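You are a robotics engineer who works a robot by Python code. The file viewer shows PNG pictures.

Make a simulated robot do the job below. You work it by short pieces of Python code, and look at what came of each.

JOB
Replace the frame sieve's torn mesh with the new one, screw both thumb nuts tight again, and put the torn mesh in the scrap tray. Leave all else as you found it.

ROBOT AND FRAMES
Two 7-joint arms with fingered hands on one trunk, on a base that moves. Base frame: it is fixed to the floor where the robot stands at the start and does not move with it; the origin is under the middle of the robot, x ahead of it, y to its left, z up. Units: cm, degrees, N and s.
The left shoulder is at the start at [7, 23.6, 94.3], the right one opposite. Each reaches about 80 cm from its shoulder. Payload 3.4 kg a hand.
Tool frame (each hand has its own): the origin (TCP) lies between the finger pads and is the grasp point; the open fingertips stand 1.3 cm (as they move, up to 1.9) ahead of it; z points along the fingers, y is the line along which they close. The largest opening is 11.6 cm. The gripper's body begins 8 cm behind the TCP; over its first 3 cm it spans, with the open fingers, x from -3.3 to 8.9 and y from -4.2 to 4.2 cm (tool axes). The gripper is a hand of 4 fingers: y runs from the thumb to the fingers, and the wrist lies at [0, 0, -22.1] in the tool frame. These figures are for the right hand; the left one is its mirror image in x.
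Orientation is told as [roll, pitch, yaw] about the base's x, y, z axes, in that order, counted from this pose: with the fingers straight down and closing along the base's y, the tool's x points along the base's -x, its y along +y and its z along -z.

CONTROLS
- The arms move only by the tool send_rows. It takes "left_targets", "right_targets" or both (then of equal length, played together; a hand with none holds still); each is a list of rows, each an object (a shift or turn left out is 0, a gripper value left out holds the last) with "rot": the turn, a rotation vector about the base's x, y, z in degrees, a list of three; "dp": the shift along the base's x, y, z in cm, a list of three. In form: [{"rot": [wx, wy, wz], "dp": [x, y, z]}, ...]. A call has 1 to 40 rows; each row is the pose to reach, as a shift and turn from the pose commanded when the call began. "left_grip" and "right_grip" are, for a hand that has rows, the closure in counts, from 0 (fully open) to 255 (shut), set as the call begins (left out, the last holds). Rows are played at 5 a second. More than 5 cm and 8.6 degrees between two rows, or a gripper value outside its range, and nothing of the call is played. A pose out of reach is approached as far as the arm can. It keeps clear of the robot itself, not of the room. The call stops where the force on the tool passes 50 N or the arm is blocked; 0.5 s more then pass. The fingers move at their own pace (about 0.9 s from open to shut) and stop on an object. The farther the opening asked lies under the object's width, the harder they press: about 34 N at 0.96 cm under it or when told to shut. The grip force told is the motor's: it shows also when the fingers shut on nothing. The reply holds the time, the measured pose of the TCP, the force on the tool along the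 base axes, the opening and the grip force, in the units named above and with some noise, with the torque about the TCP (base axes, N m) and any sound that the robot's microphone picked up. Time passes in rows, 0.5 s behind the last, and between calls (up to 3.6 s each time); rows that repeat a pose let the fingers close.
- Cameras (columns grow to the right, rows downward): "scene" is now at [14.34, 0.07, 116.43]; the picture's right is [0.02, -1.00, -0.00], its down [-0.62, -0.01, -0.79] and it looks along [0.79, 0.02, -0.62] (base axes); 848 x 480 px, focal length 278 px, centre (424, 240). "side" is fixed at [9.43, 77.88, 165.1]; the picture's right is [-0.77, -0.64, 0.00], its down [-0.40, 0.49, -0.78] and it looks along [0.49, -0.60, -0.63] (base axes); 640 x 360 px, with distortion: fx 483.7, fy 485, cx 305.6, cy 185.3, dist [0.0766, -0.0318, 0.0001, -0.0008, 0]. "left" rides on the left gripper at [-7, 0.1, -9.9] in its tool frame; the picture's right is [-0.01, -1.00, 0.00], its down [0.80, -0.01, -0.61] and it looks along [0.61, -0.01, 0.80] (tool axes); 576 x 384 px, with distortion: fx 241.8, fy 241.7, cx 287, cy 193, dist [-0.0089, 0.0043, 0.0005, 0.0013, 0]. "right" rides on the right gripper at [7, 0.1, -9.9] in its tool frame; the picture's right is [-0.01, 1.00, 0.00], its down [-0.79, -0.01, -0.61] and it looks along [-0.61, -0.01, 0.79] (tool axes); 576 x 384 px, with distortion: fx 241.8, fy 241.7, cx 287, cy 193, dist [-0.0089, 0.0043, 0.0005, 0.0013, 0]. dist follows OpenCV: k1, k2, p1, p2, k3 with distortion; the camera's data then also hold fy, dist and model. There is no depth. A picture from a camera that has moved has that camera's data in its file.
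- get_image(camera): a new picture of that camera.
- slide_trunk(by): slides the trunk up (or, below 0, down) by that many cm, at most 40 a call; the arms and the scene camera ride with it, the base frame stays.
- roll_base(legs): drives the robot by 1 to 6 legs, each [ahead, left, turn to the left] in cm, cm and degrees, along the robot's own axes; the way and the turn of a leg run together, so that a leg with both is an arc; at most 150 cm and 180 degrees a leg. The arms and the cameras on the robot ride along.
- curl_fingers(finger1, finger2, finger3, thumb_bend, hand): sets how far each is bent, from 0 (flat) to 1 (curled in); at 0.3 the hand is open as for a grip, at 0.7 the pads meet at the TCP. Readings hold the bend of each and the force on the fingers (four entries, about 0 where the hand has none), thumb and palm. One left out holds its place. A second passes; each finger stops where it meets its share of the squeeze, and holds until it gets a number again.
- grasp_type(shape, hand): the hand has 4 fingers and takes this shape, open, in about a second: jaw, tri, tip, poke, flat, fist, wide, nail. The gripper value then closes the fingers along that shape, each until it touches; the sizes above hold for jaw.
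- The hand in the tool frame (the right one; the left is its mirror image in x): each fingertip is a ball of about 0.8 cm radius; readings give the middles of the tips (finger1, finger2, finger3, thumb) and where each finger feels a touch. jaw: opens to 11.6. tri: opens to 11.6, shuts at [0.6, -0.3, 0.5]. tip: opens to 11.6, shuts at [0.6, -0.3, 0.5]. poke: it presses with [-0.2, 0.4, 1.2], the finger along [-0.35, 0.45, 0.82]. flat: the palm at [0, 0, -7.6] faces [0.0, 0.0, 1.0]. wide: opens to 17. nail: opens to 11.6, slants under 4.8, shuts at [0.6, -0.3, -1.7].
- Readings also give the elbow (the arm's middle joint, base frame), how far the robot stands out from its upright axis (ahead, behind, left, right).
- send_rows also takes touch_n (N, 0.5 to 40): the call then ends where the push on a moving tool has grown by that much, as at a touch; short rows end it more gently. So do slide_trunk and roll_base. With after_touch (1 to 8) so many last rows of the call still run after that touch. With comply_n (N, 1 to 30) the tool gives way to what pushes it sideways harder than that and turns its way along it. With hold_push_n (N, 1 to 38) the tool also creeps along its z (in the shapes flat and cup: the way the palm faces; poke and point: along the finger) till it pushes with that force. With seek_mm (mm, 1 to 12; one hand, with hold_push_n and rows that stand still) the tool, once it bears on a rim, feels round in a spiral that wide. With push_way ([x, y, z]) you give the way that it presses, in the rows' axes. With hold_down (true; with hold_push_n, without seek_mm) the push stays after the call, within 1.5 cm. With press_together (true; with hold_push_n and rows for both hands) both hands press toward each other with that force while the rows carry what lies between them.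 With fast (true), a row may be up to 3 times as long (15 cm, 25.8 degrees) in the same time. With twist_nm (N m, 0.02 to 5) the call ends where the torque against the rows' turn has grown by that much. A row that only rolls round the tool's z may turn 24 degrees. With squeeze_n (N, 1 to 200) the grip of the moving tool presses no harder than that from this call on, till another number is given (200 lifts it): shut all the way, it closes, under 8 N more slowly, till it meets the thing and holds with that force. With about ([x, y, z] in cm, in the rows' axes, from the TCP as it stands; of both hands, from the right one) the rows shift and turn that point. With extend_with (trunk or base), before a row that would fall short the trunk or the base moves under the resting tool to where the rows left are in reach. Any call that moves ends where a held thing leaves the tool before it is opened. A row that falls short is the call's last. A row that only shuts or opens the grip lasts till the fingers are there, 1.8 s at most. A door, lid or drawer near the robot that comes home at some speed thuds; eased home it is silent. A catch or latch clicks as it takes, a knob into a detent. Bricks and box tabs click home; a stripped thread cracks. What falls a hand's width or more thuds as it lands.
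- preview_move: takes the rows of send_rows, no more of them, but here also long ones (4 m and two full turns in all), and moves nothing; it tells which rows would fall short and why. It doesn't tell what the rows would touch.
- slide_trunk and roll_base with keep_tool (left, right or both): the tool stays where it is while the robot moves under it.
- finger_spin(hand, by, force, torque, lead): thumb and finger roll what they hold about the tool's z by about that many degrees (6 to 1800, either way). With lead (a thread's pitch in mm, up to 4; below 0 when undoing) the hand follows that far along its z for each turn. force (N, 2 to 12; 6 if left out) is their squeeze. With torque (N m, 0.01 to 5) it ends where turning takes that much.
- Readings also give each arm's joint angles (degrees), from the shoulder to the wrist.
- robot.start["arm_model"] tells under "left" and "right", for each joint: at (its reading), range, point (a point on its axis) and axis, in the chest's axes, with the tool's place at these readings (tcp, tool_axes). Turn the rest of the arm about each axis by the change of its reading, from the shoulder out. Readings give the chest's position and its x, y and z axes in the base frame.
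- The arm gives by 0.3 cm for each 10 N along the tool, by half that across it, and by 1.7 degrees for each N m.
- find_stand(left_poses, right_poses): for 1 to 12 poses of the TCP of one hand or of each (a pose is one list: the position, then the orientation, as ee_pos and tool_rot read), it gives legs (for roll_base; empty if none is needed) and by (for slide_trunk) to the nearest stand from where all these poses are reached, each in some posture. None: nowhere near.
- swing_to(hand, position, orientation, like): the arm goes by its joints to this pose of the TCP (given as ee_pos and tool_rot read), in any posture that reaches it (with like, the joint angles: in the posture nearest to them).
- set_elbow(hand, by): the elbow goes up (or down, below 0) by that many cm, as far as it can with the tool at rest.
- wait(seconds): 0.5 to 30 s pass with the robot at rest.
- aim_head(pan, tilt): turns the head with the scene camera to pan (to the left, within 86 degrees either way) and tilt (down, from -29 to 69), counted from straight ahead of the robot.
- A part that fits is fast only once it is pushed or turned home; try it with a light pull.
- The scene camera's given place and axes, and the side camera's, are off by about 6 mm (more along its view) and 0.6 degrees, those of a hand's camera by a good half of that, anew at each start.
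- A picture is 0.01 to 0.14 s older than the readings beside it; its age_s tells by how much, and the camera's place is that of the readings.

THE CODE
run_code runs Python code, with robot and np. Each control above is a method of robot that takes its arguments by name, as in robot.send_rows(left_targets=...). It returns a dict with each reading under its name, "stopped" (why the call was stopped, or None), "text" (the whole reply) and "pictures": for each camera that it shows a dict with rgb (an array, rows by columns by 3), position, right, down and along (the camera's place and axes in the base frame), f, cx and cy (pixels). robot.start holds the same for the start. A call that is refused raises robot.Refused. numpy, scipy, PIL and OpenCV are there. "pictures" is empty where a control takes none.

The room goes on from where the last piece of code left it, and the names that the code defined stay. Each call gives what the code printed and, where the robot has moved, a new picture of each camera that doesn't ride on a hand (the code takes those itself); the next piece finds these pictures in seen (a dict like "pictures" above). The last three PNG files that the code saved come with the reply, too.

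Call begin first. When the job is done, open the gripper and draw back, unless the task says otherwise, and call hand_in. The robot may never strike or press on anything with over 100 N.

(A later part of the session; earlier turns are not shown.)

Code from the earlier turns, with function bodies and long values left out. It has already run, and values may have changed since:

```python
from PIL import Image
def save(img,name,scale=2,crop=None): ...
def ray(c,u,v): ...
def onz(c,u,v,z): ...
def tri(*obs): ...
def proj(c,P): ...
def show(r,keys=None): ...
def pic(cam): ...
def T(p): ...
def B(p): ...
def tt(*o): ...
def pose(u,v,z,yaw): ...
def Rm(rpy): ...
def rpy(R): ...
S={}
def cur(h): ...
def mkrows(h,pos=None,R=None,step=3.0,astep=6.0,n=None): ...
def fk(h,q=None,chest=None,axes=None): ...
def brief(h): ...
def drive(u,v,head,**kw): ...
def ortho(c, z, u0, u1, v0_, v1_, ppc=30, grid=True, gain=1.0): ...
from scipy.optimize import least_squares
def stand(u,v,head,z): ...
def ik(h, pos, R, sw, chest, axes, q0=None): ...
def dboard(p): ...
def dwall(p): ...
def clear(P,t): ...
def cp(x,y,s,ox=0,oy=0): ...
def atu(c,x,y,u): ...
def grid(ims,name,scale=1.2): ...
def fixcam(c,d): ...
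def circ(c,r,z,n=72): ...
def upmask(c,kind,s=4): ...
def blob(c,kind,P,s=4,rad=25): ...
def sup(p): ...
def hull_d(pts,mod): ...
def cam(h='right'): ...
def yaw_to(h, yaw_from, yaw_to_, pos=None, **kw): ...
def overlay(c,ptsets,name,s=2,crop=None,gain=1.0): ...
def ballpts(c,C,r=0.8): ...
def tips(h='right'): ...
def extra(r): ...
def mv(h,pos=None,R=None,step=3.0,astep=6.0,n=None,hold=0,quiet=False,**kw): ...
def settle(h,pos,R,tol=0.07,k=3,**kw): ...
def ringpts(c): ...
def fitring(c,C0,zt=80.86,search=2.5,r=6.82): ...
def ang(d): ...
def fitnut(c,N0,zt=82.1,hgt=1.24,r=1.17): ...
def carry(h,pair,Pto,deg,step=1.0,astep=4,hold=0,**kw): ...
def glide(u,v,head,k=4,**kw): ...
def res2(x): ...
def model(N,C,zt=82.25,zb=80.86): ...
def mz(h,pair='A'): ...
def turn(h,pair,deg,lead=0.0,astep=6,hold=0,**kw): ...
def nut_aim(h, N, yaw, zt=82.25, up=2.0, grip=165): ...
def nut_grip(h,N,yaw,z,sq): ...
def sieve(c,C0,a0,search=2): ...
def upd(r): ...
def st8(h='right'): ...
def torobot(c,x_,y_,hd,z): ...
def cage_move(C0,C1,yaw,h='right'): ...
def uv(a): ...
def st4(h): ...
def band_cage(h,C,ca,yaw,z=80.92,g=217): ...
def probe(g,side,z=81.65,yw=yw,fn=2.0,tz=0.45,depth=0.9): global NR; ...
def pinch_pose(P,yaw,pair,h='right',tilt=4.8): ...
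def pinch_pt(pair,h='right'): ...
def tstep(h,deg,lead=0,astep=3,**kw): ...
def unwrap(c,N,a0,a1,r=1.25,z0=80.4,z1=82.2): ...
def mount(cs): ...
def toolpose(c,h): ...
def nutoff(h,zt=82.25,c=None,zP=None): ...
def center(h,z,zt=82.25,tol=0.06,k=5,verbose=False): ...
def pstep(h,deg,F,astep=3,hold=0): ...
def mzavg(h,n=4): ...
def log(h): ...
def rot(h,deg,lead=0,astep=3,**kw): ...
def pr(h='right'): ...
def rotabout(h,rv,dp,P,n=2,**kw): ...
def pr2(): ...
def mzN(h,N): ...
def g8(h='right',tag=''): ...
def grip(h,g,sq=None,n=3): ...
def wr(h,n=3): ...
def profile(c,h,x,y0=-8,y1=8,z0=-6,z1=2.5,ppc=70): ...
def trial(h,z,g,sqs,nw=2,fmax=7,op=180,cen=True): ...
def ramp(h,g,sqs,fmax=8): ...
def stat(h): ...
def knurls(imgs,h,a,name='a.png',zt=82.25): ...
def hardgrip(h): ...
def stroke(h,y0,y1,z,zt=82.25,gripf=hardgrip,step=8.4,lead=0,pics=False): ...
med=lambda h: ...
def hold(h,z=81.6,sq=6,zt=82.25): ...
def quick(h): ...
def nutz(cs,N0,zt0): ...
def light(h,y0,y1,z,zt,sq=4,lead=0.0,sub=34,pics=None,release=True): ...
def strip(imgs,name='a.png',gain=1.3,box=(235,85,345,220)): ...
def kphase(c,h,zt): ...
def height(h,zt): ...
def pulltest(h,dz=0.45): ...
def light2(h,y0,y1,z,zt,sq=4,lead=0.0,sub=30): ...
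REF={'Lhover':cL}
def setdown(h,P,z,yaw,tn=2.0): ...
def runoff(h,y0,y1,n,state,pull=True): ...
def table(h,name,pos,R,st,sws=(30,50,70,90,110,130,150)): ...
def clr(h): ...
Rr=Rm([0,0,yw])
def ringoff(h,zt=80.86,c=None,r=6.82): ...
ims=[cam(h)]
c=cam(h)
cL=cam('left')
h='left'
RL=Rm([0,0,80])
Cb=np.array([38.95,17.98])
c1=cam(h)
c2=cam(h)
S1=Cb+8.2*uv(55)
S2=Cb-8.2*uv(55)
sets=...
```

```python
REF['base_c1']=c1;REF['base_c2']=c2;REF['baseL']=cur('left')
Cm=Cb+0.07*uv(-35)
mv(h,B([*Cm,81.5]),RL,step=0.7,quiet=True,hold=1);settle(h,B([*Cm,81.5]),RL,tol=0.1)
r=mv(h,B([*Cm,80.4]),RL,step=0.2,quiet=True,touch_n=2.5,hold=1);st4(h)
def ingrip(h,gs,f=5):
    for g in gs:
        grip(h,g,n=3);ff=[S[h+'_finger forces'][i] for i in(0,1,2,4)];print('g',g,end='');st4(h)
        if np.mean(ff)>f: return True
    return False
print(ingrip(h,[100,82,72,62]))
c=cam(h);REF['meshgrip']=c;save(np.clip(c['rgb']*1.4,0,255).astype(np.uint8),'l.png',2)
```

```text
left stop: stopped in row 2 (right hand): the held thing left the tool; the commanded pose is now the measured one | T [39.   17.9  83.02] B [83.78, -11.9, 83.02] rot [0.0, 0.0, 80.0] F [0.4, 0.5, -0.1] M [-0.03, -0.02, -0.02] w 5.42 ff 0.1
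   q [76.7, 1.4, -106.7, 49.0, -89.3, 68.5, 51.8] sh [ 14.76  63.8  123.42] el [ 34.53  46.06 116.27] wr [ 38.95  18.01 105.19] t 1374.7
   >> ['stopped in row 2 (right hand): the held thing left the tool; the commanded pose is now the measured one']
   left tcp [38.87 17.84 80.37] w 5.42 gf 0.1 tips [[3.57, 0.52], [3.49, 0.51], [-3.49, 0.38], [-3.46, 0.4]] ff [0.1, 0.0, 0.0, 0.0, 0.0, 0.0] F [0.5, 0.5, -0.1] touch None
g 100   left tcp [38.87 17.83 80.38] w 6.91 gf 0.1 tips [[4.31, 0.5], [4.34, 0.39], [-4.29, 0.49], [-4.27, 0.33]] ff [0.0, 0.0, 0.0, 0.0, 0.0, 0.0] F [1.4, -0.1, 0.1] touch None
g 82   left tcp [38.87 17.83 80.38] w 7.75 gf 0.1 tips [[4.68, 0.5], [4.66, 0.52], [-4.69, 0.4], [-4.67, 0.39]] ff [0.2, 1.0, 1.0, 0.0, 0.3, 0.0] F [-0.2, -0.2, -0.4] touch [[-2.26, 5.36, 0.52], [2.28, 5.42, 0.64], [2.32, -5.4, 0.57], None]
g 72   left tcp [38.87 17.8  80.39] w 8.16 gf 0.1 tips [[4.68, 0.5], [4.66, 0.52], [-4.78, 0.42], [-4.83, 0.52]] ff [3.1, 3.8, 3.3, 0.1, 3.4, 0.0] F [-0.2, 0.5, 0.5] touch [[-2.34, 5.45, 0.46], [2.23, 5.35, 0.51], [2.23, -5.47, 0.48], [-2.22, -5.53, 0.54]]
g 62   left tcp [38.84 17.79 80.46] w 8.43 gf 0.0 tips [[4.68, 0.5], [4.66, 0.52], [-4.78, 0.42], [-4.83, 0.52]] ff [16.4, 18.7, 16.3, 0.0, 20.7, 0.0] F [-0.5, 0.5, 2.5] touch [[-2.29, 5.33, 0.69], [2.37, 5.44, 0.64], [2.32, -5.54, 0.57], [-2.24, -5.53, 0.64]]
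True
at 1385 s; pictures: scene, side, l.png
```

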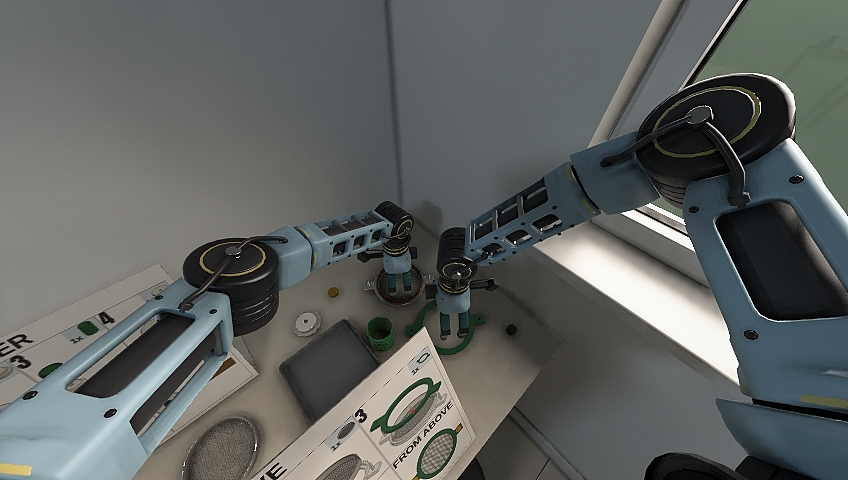

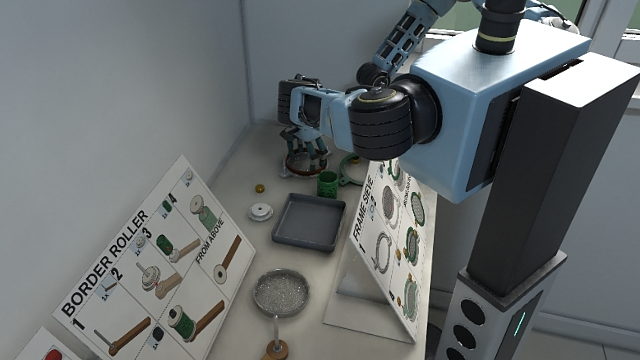

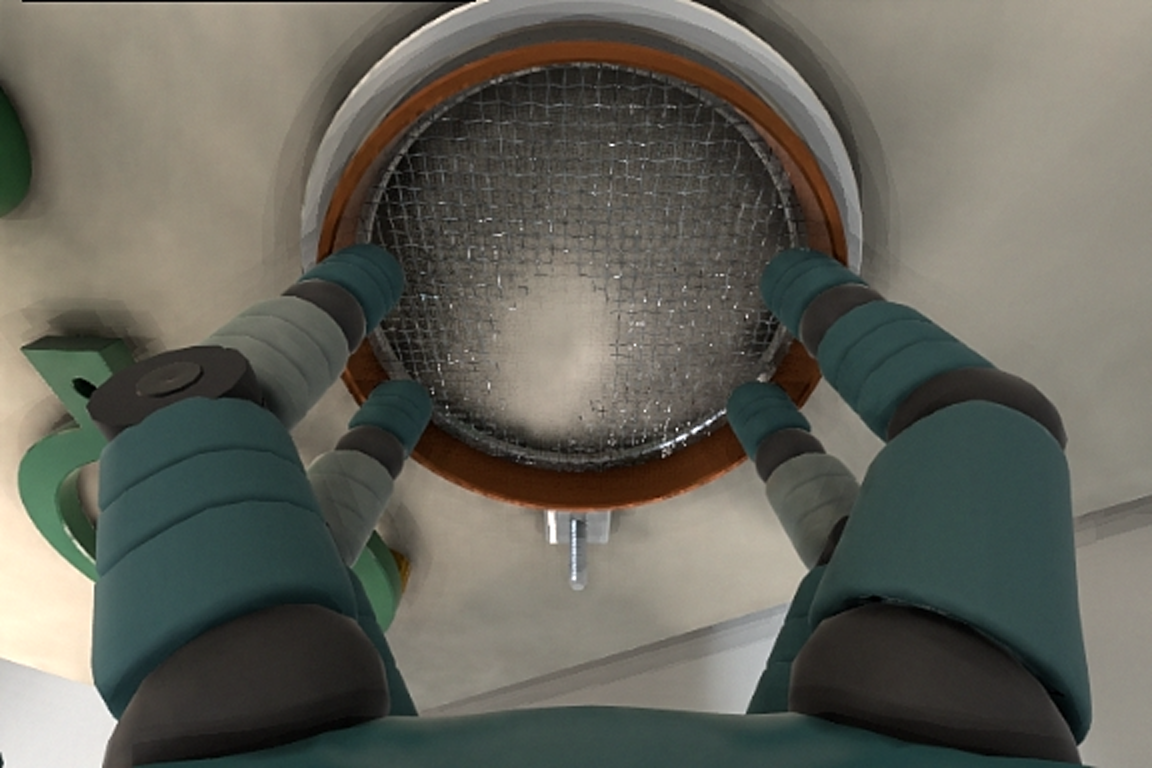

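```python
st4('right');brief('right');print(S['text'][-500:])
c=cam('right');save(np.clip(c['rgb']*1.5,0,255).astype(np.uint8),'r.png',2)
save(pic('scene'),'s.png',6,crop=(350,240,540,380))
```

```text
right tcp [21.51 17.45 86.  ] w 7.67 gf 0.0 tips [[4.58, 0.45], [4.61, 0.49], [-4.52, 0.56], [-4.69, 0.46]] ff [0.0, 0.0, 0.0, 0.0, 0.1, 0.0] F [0.3, 0.0, 0.6] touch None
right stop: None | T [21.51 17.45 86.  ] B [68.12, -19.69, 86.0] rot [0.0, 0.3, 79.4] F [0.3, 0.0, 0.6] M [0.03, 0.0, -0.01] w 7.67 ff 0.0
   q [110.5, 13.2, -142.1, 105.8, -78.0, 41.1, 75.7] sh [-13.93  26.37 123.53] el [  4.08   6.91 130.86] wr [ 21.43  17.78 108.27] t 1384.6
 -4.69, 0.46]]
right_joint angles: [110.5, 13.2, -142.1, 105.8, -78.0, 41.1, 75.7]
right_elbow: [56.36, -36.55, 131.1]
left joints allow a turn about the tool's z of: [220.0, -120.0]
trunk travel left (down, up): [-74.1, 19.9]
robot x, y, heading: [30.45, -2.38, -12.4]
stands out: [61.2, 26.3, 29.4, 34.8]
chest position: [30.64, -2.16, 123.51]
chest axes: [[0.9767, -0.2148, -0.003], [0.2148, 0.9767, 0.0003], [0.0029, -0.001, 1.0]]
head pan, tilt: [-4.9, 50.1]
stops so far: 1, the hardest at 58 N
at 1385 s; pictures: r.png, s.png
```

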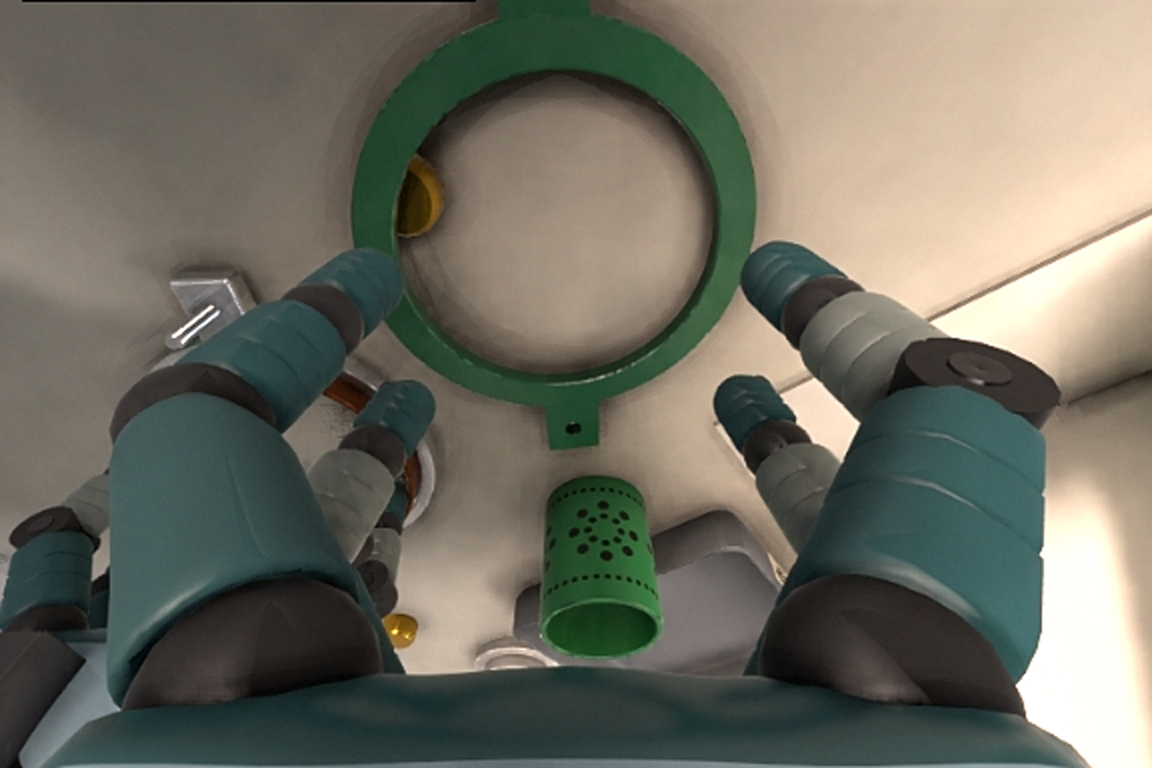

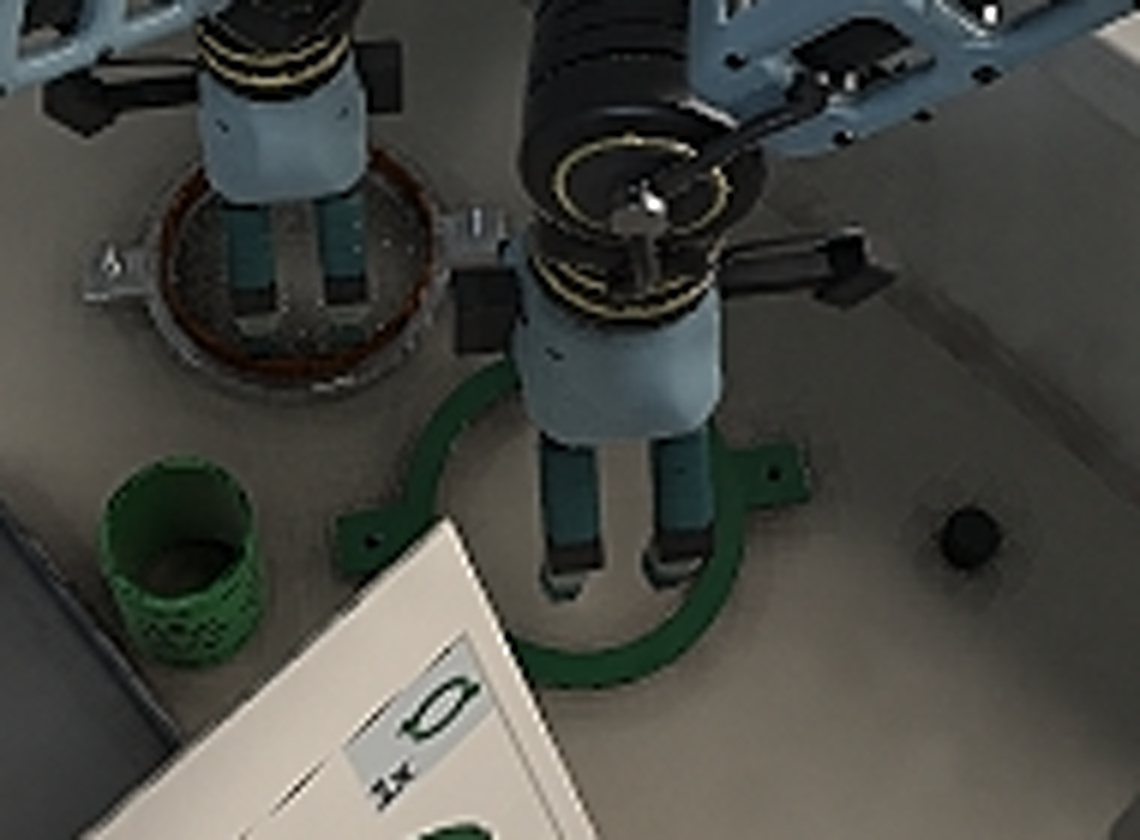

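```python
h='left'
for i in range(2):
    upd(robot.send_rows(left_targets=[{'dp':[0,0,0.3]}]+[{'dp':[0,0,0.6]}]*3));print(T(S['left_ee_pos']),S['left_mean force'],S['left_finger forces'])
    assert S['left_mean force'][2]>-2
mv(h,B([*Cm,84]),RL,step=1.0,quiet=True);c=cam(h)
mv(h,B([40,31,84]),RL,step=2.0,quiet=True);clr(h);st4(h)
save(np.clip(c['rgb']*1.4,0,255).astype(np.uint8),'a.png',2)
mv(h,B([38,38,83.5]),RL,step=2.0,quiet=True);clr(h);brief(h)
c=cam(h);save(np.clip(c['rgb']*1.4,0,255).astype(np.uint8),'l.png',2)
table('left','tray',B([31.5,43.3,81]),RL,(-5.3,49.05,-12.4,123.5))
```

```text
[38.8  17.92 80.94] [-0.04, -0.06, -0.28] [23.2, 25.0, 19.7, 0.2, 29.2, 0.0]
[38.85 17.95 81.54] [-0.12, -0.3, -0.21] [25.5, 26.4, 23.7, 0.0, 30.2, 0.0]
   left clear [28.1, 11.8] el [ 41.5  58.8 119.4] tcp [39.88 31.11 84.1 ] chest 123.5
   left tcp [39.88 31.11 84.1 ] w 8.29 gf 0.0 tips [[4.61, 0.53], [4.67, 0.5], [-5.0, 0.48], [-4.94, 0.54]] ff [26.8, 27.1, 24.8, 0.0, 31.9, 0.1] F [-0.9, 0.2, -1.1] touch [[-2.29, 5.18, 0.58], [2.33, 5.29, 0.65], [2.25, -5.57, 0.45], [-2.2, -5.65, 0.48]]
   left clear [34.5, 11.9] el [ 42.1  64.7 120.2] tcp [37.96 37.98 83.56] chest 123.5
left stop: None | T [37.96 37.98 83.56] B [74.35, 5.86, 83.56] rot [0.0, 0.0, 80.0] F [-0.1, -0.1, -0.7] M [0.01, -0.01, 0.01] w 8.31 ff 0.1
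   q [84.8, 44.0, -116.4, 107.2, -103.8, 62.7, 69.8] sh [ 14.81  63.99 123.47] el [ 42.11  64.71 120.21] wr [ 37.96  38.2  105.74] t 1392.3
tray (-5.3, 49.05, -12.4, 123.5) d 33.5 err 0.0
     (50, (np.float64(36.7), np.float64(9.3)), [42.0, 60.0, 126.0])
     (70, (np.float64(36.7), np.float64(9.3)), [42.0, 65.0, 121.0])
     (90, (np.float64(36.7), np.float64(9.3)), [40.0, 70.0, 115.0])
     (110, (np.float64(36.7), np.float64(7.6)), [36.0, 73.0, 108.0])
     (130, (np.float64(36.7), np.float64(3.0)), [30.0, 74.0, 103.0])
     (150, (np.float64(36.7), np.float64(-2.7)), [23.0, 72.0, 99.0])
at 1392 s; pictures: scene, side, a.png, l.png
```

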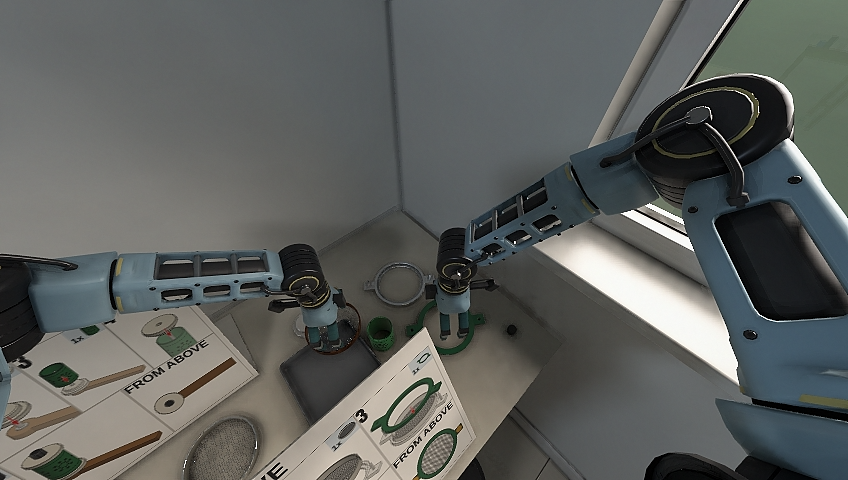

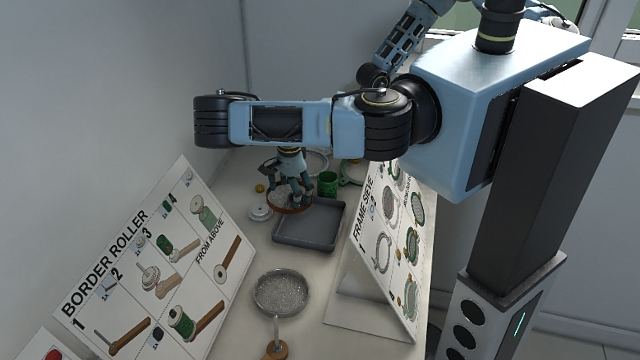

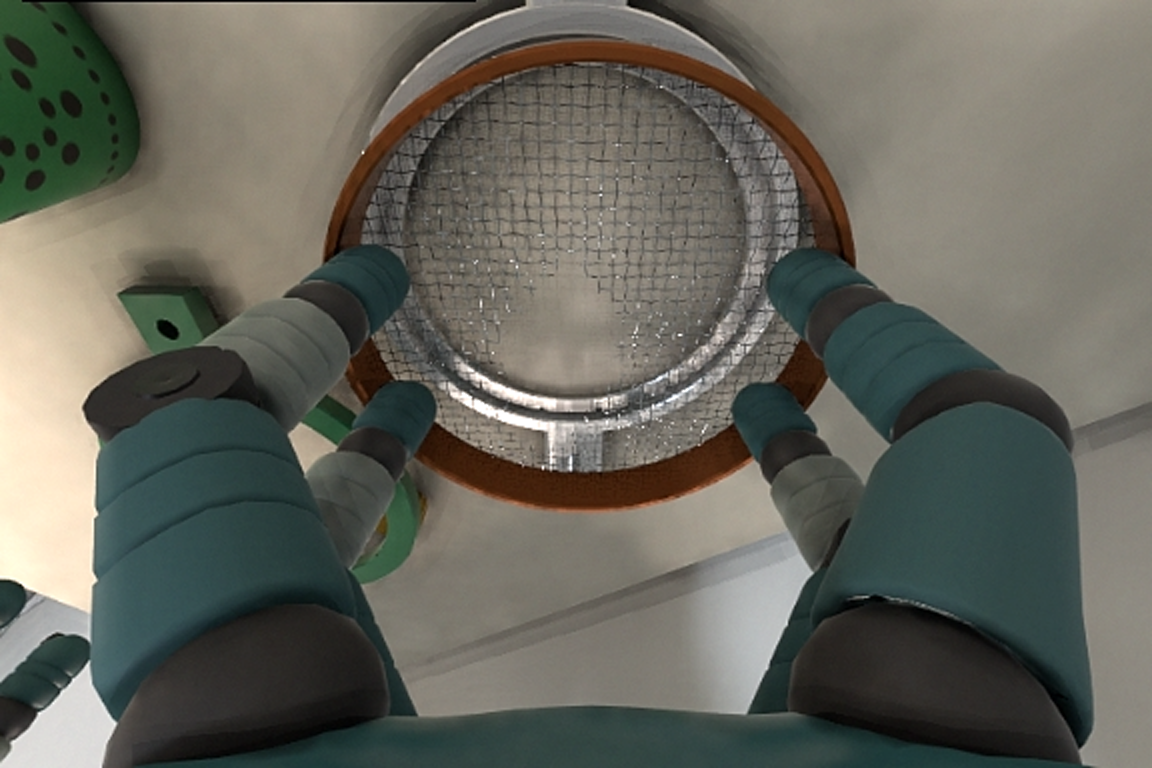

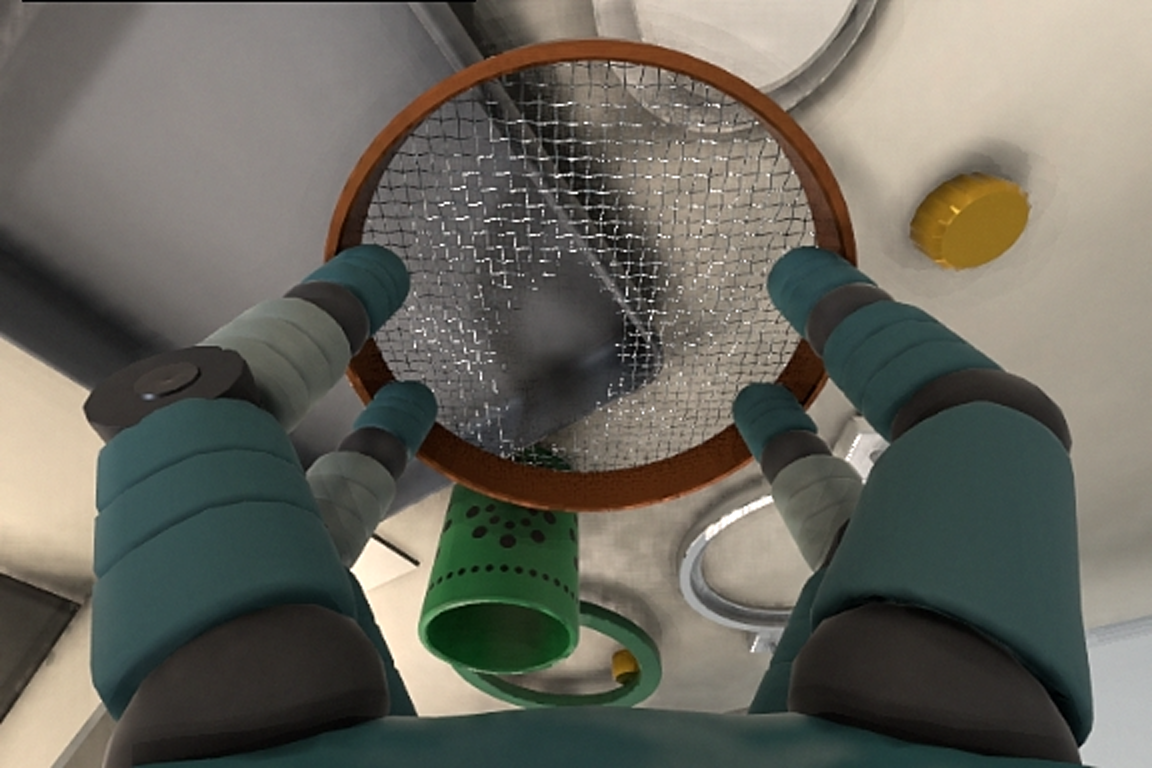

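```python
mv(h,B([31.6,43.3,83.3]),RL,step=2.0,quiet=True,hold=1);clr(h);print(S['left_finger forces'],S['left_width'])
c=cam(h);Image.fromarray(ortho(c,80.0,20,43,32,55,ppc=40,gain=1.5)).save('a.png')
cs=pic('side');Image.fromarray(ortho(cs,80.0,20,43,32,55,ppc=30,gain=1.5)).save('b.png')
```

```text
left clear [37.1, 9.3] el [ 41.7  68.6 119.7] tcp [31.56 43.22 83.25] chest 123.54
[27.1, 27.5, 23.2, 0.1, 30.3, 0.0] 8.3
at 1394 s; pictures: scene, side, a.png, b.png
```

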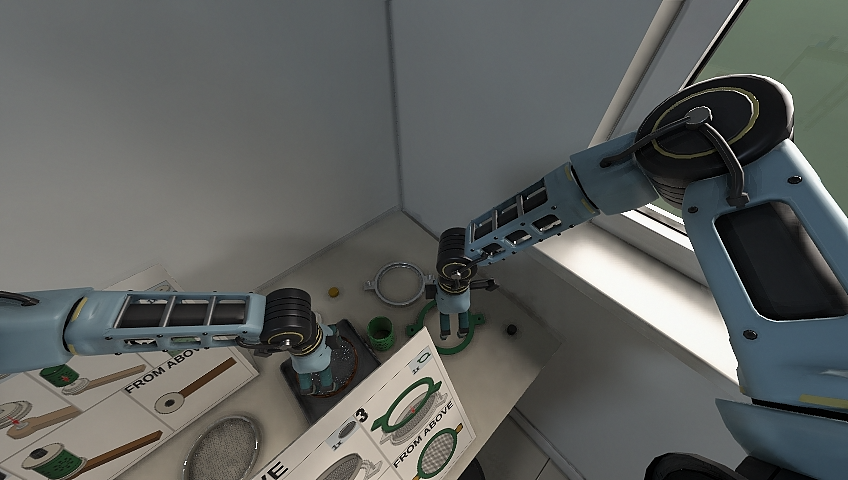

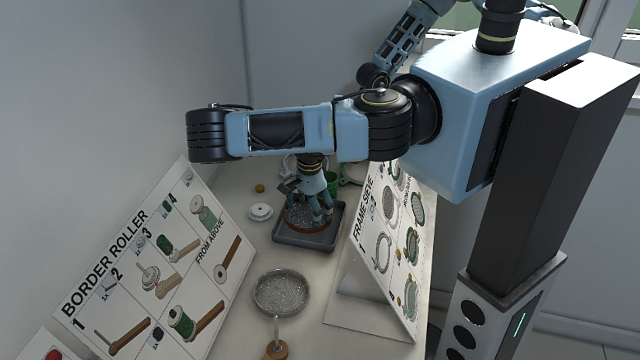

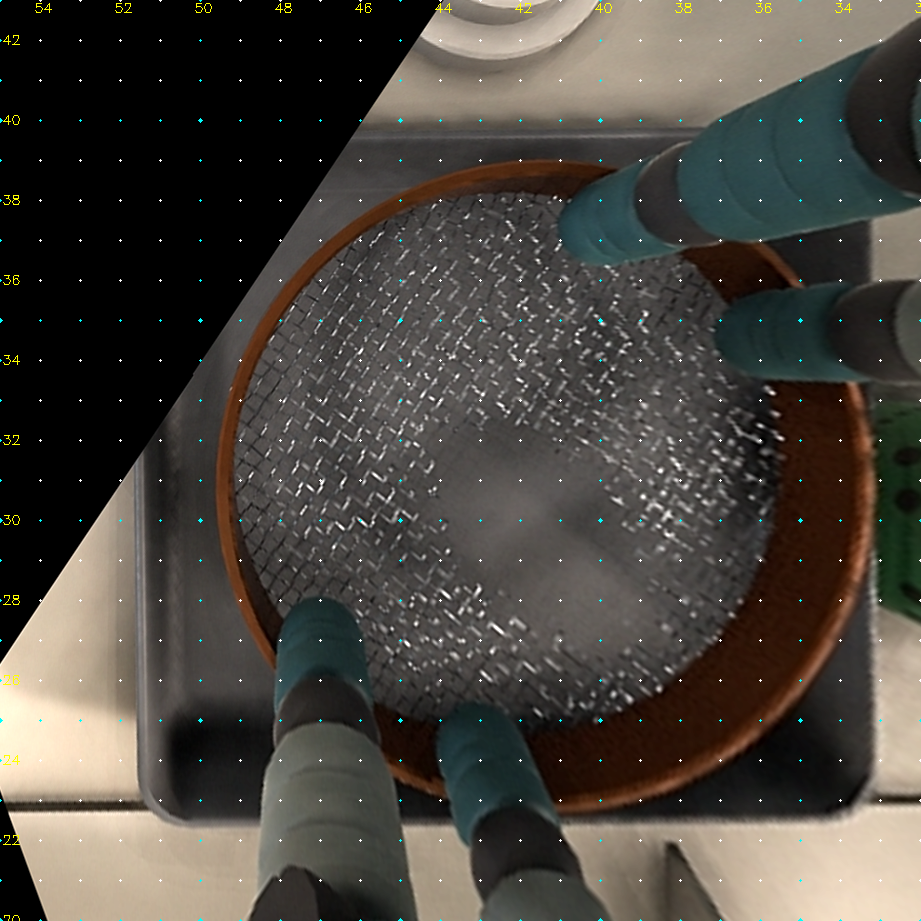

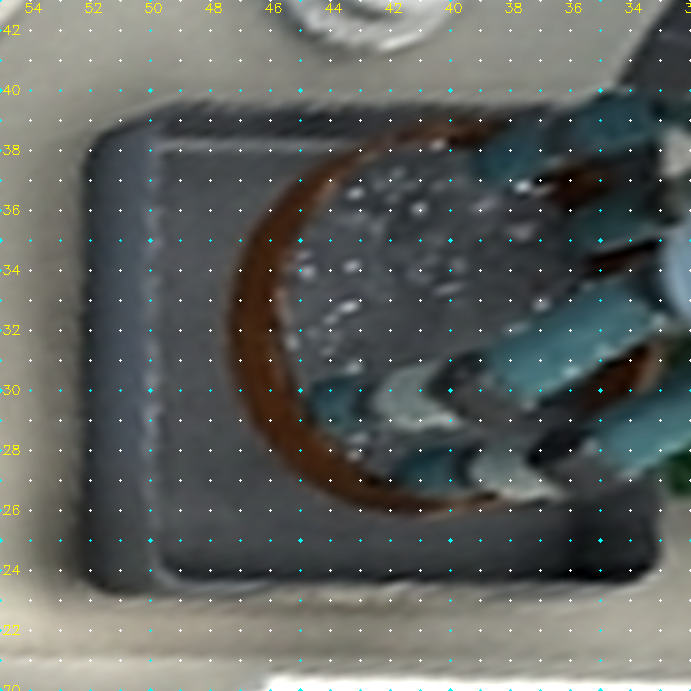

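```python
r=mv(h,B([31.45,43.0,81.0]),RL,step=0.6,quiet=True,touch_n=3);print(T(S['left_ee_pos']),r['stopped'])
if not r['stopped']: r=mv(h,B([31.45,43.0,79.5]),RL,step=0.2,quiet=True,touch_n=2.5)
z=S['left_ee_pos'][2];print('touch at',z,S['left_ft_force'],S['left_wrist_torque'])
if z<80.5:
    grip(h,110,n=4);st4(h);mv(h,cur(h)[0]+[0,0,7],step=1.0,quiet=True);clr(h)
c=cam(h);save(np.clip(c['rgb']*1.4,0,255).astype(np.uint8),'l.png',2)
```

```text
[31.46 43.08 81.01] None
left stop: stopped in row 5 (left hand): the force on the tool changed by as much as was asked; the commanded pose now lies on the row's line, as far along as the tool got | T [31.49 43.07 80.5 ] B [66.34, 7.74, 80.5] rot [0.1, 0.0, 80.0] F [0.3, -0.1, -1.1] M [0.01, -0.04, 0.03] w 8.31 ff 0.0
   q [80.4, 48.5, -121.9, 120.4, -118.2, 61.0, 83.5] sh [ 14.72  63.95 123.37] el [ 41.6   67.15 118.5 ] wr [ 31.41  43.2  102.64] t 1396.7
   >> ["stopped in row 5 (left hand): the force on the tool changed by as much as was asked; the commanded pose now lies on the row's line, as far along as the tool got"]
touch at 80.5 [0.3, -0.1, -1.1] [0.01, -0.04, 0.03]
at 1397 s; pictures: scene, side, l.png
```

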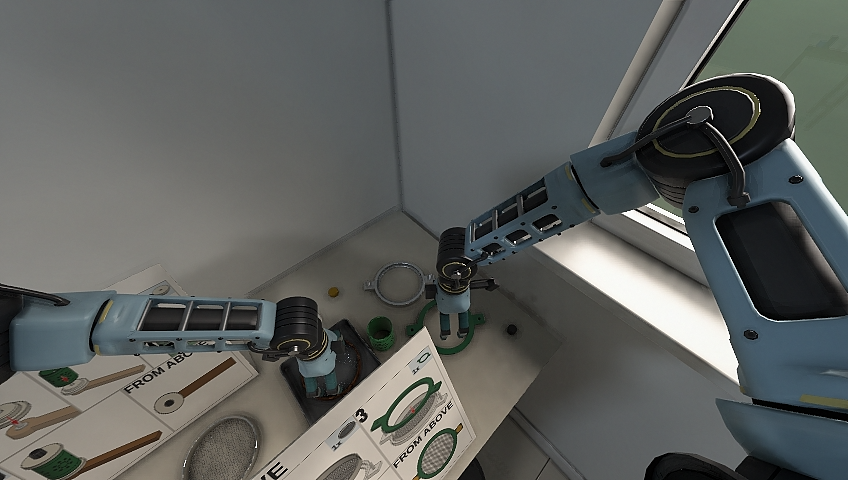

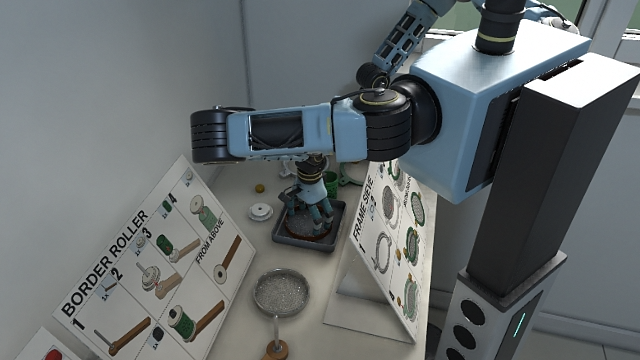

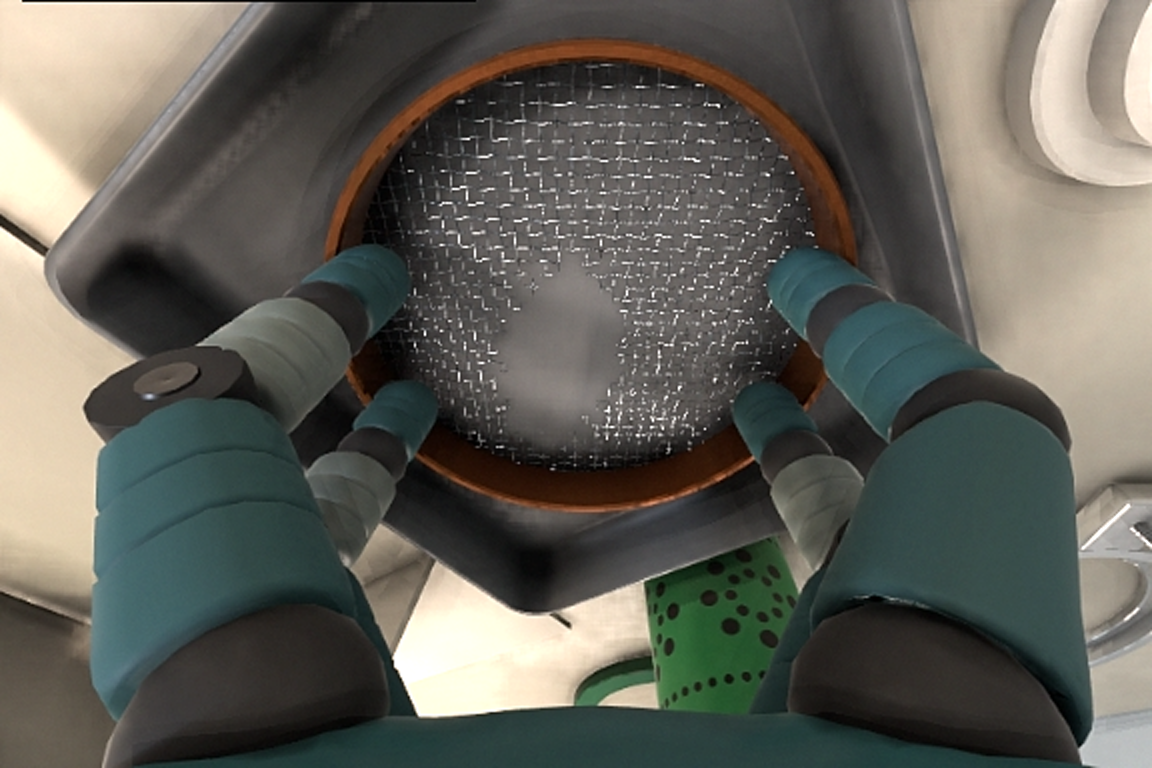

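```python
for i in range(4):
    upd(robot.send_rows(left_targets=[{'dp':[0,0,-0.15]}]*4));print(T(S['left_ee_pos']),S['left_mean force'],S['left_wrist_torque'])
    if S['left_mean force'][2]>1.2: break
grip(h,110,n=4);st4(h);mv(h,cur(h)[0]+[0,0,7],step=1.0,quiet=True);clr(h)
c=cam(h);save(np.clip(c['rgb']*1.4,0,255).astype(np.uint8),'l.png',2)
```

```text
[31.46 43.06 80.46] [0.64, -0.19, 3.95] [0.06, 0.11, -0.01]
   left tcp [31.44 43.02 80.31] w 6.38 gf 0.1 tips [[4.06, 0.52], [4.0, 0.48], [-4.03, 0.45], [-3.99, 0.36]] ff [0.0, 0.0, 0.1, 0.1, 0.0, 0.0] F [-0.5, 0.3, -1.1] touch None
   left clear [37.1, 10.1] el [ 41.6  69.4 121.3] tcp [31.47 43.01 87.42] chest 123.4
at 1401 s; pictures: scene, side, l.png
```

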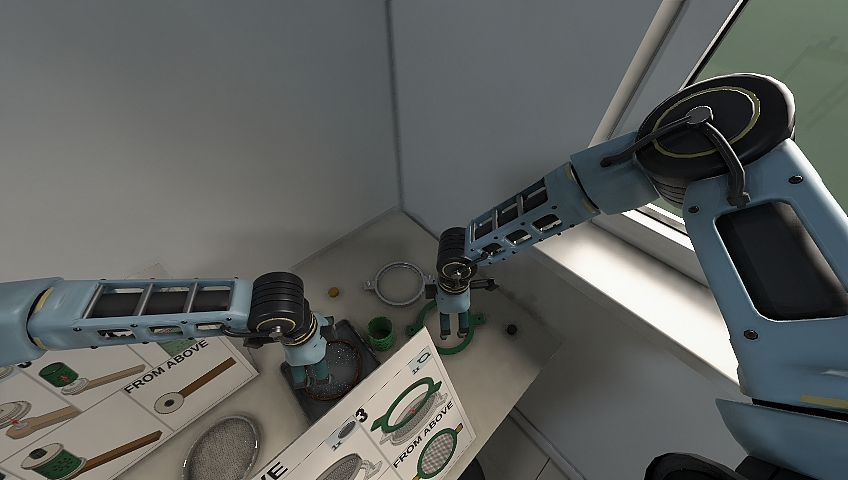

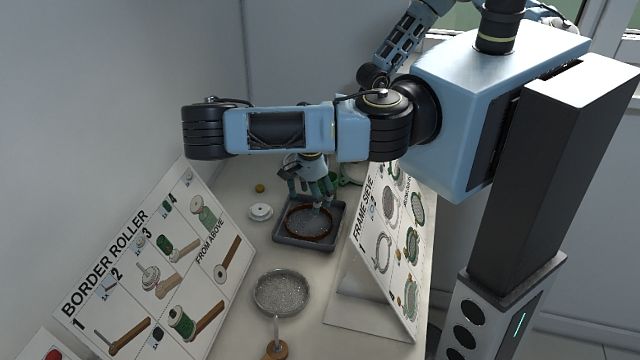

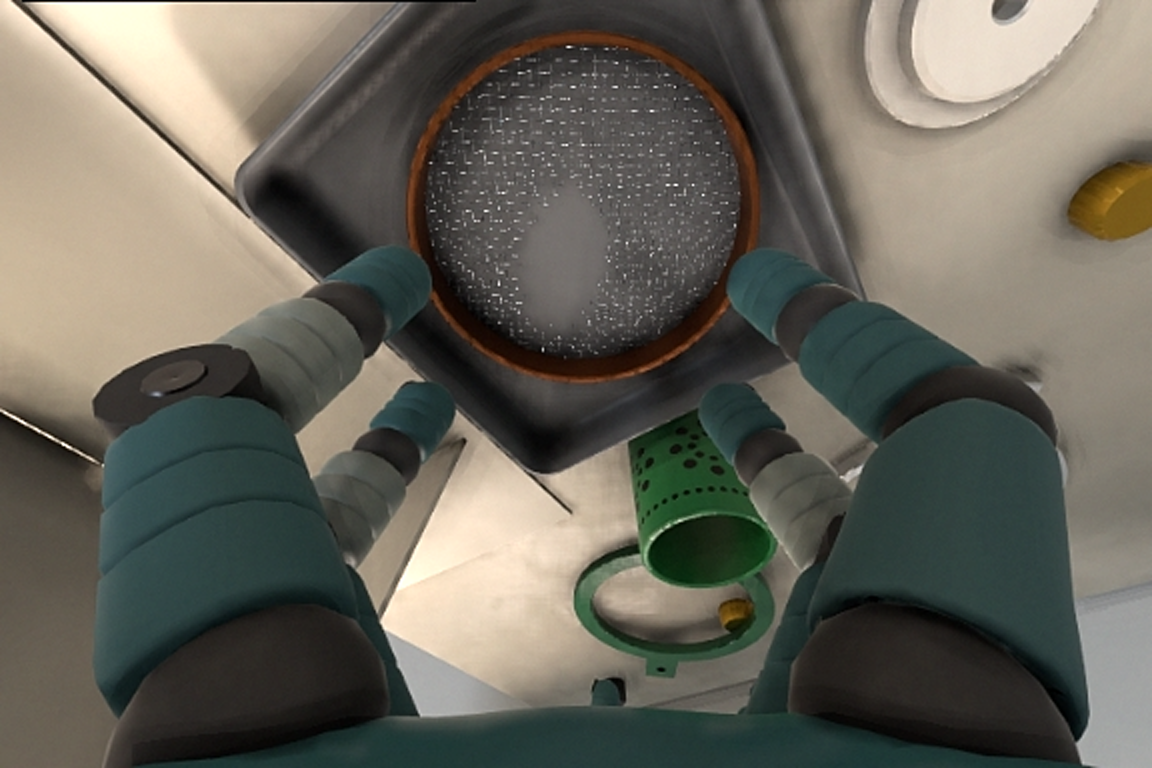

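```python
r=upd(robot.slide_trunk(by=9,keep_tool='both'));extra(r);clr('left');clr('right')
r=upd(robot.slide_trunk(by=8,keep_tool='both'));extra(r);clr('left');clr('right')
print(robot.preview_move(left_targets=mkrows(h,B([32,66.5,86]),RL))['text'][-200:])
mv(h,B([33,55,87]),RL,step=2,quiet=True,left_grip=135);clr(h)
mv(h,B([32,66.5,86.5]),RL,step=2,quiet=True,hold=1);clr(h);brief(h)
c=cam(h);overlay(c,[circ([32,66.5],6.2,79.55),circ([32,66.5],5.9,79.55)],'l.png',2,gain=1.2)
```

```text
left clear [37.2, 10.2] el [ 41.6  66.4 126.5] tcp [31.56 42.9  87.19] chest 132.58
   right clear [4.9, 7.4] el [  6.9   8.4 133.2] tcp [21.48 17.57 85.94] chest 132.58
   left clear [37.1, 10.1] el [ 40.4  63.7 130.2] tcp [31.53 42.87 87.21] chest 140.41
   right clear [6.1, 7.4] el [  7.1   9.9 133.9] tcp [21.5  17.55 85.94] chest 140.41
every row is in reach
left fingertips at the last pose, as now bent (base frame): [[53.1, 31.9, 85.6], [52.4, 28.2, 85.6], [60.5, 26.8, 85.6], [61.2, 30.5, 85.7]]
   left clear [49.2, 11.5] el [ 38.5  75.1 131.9] tcp [32.96 55.18 87.13] chest 140.43
   left clear [59.3, 10.3] el [ 34.7  82.1 134.7] tcp [32.09 66.51 86.54] chest 140.52
left stop: None | T [32.09 66.51 86.54] B [56.97, 29.24, 86.54] rot [0.2, -0.1, 80.3] F [0.0, -0.5, -0.6] M [0.0, 0.0, 0.01] w 5.47 ff 0.1
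   q [52.8, 79.6, -124.5, 114.2, -146.7, 35.8, 70.9] sh [ 14.76  64.03 140.48] el [ 34.65  82.14 134.74] wr [ 31.97  66.55 108.68] t 1408.5
at 1409 s; pictures: scene, side, l.png
```

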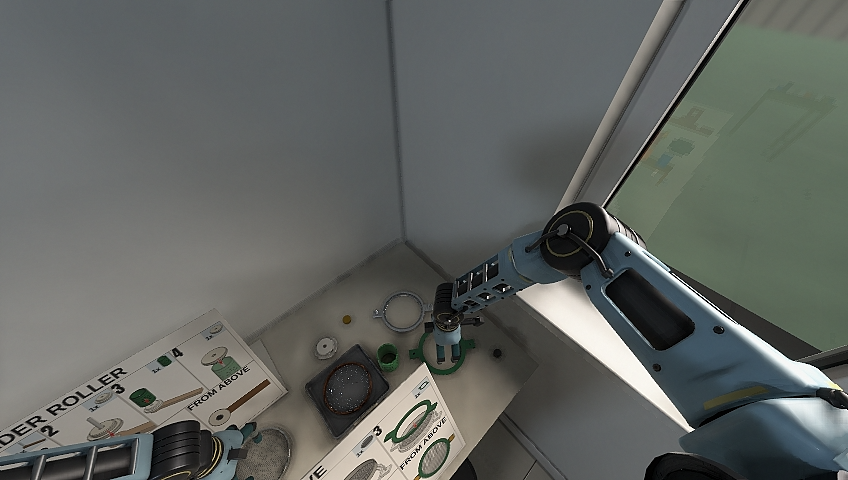

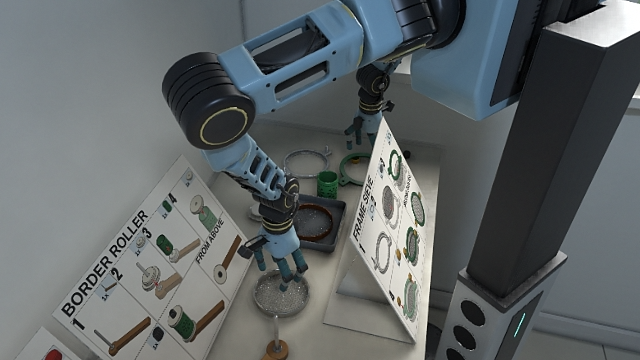

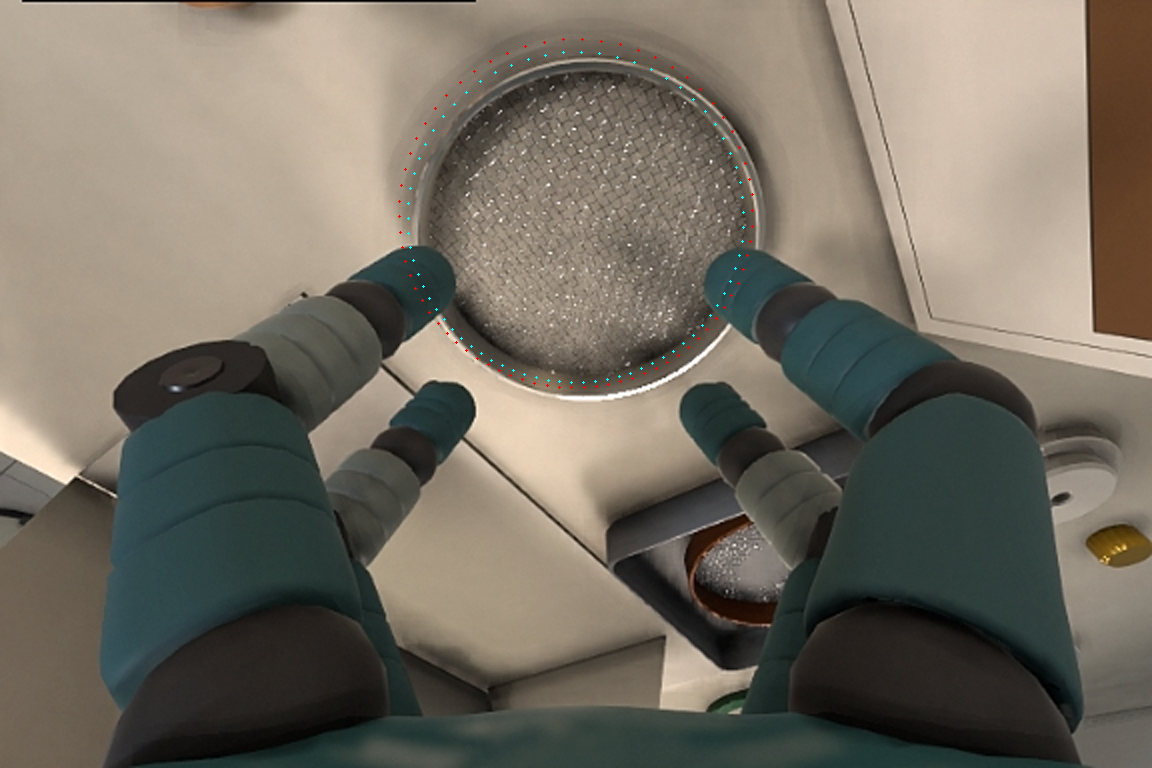

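```python
def circfit(c,px,z,s=2):
    W=np.array([T(onz(c,(u+0.5)/s-0.5,(v+0.5)/s-0.5,z))[:2] for u,v in px])
    r=least_squares(lambda x: np.linalg.norm(W-x[:2],axis=1)-x[2],np.r_[W.mean(0),6]);return r.x,r.fun
x,f=circfit(c,[(590,58),(764,220),(412,225),(590,401),(715,105),(465,108),(708,355)],79.6);print(x,f)
Cn=x[:2]
mv(h,B([*Cn,82.5]),RL,step=1.2,quiet=True,hold=1);settle(h,B([*Cn,82.5]),RL,tol=0.1)
c=cam(h);overlay(c,[circ(Cn,6.2,79.6),circ(Cn,5.9,79.6)],'l.png',3,crop=(110,0,470,320),gain=1.1);clr(h)
```

```text
[32.05 65.76  6.34] [ 0.01 -0.07 -0.03  0.01  0.04  0.02  0.03]
   left clear [58.7, 9.6] el [ 35.7  79.5 131.7] tcp [32.1  65.74 82.49] chest 140.52
at 1411 s; pictures: scene, side, l.png
```

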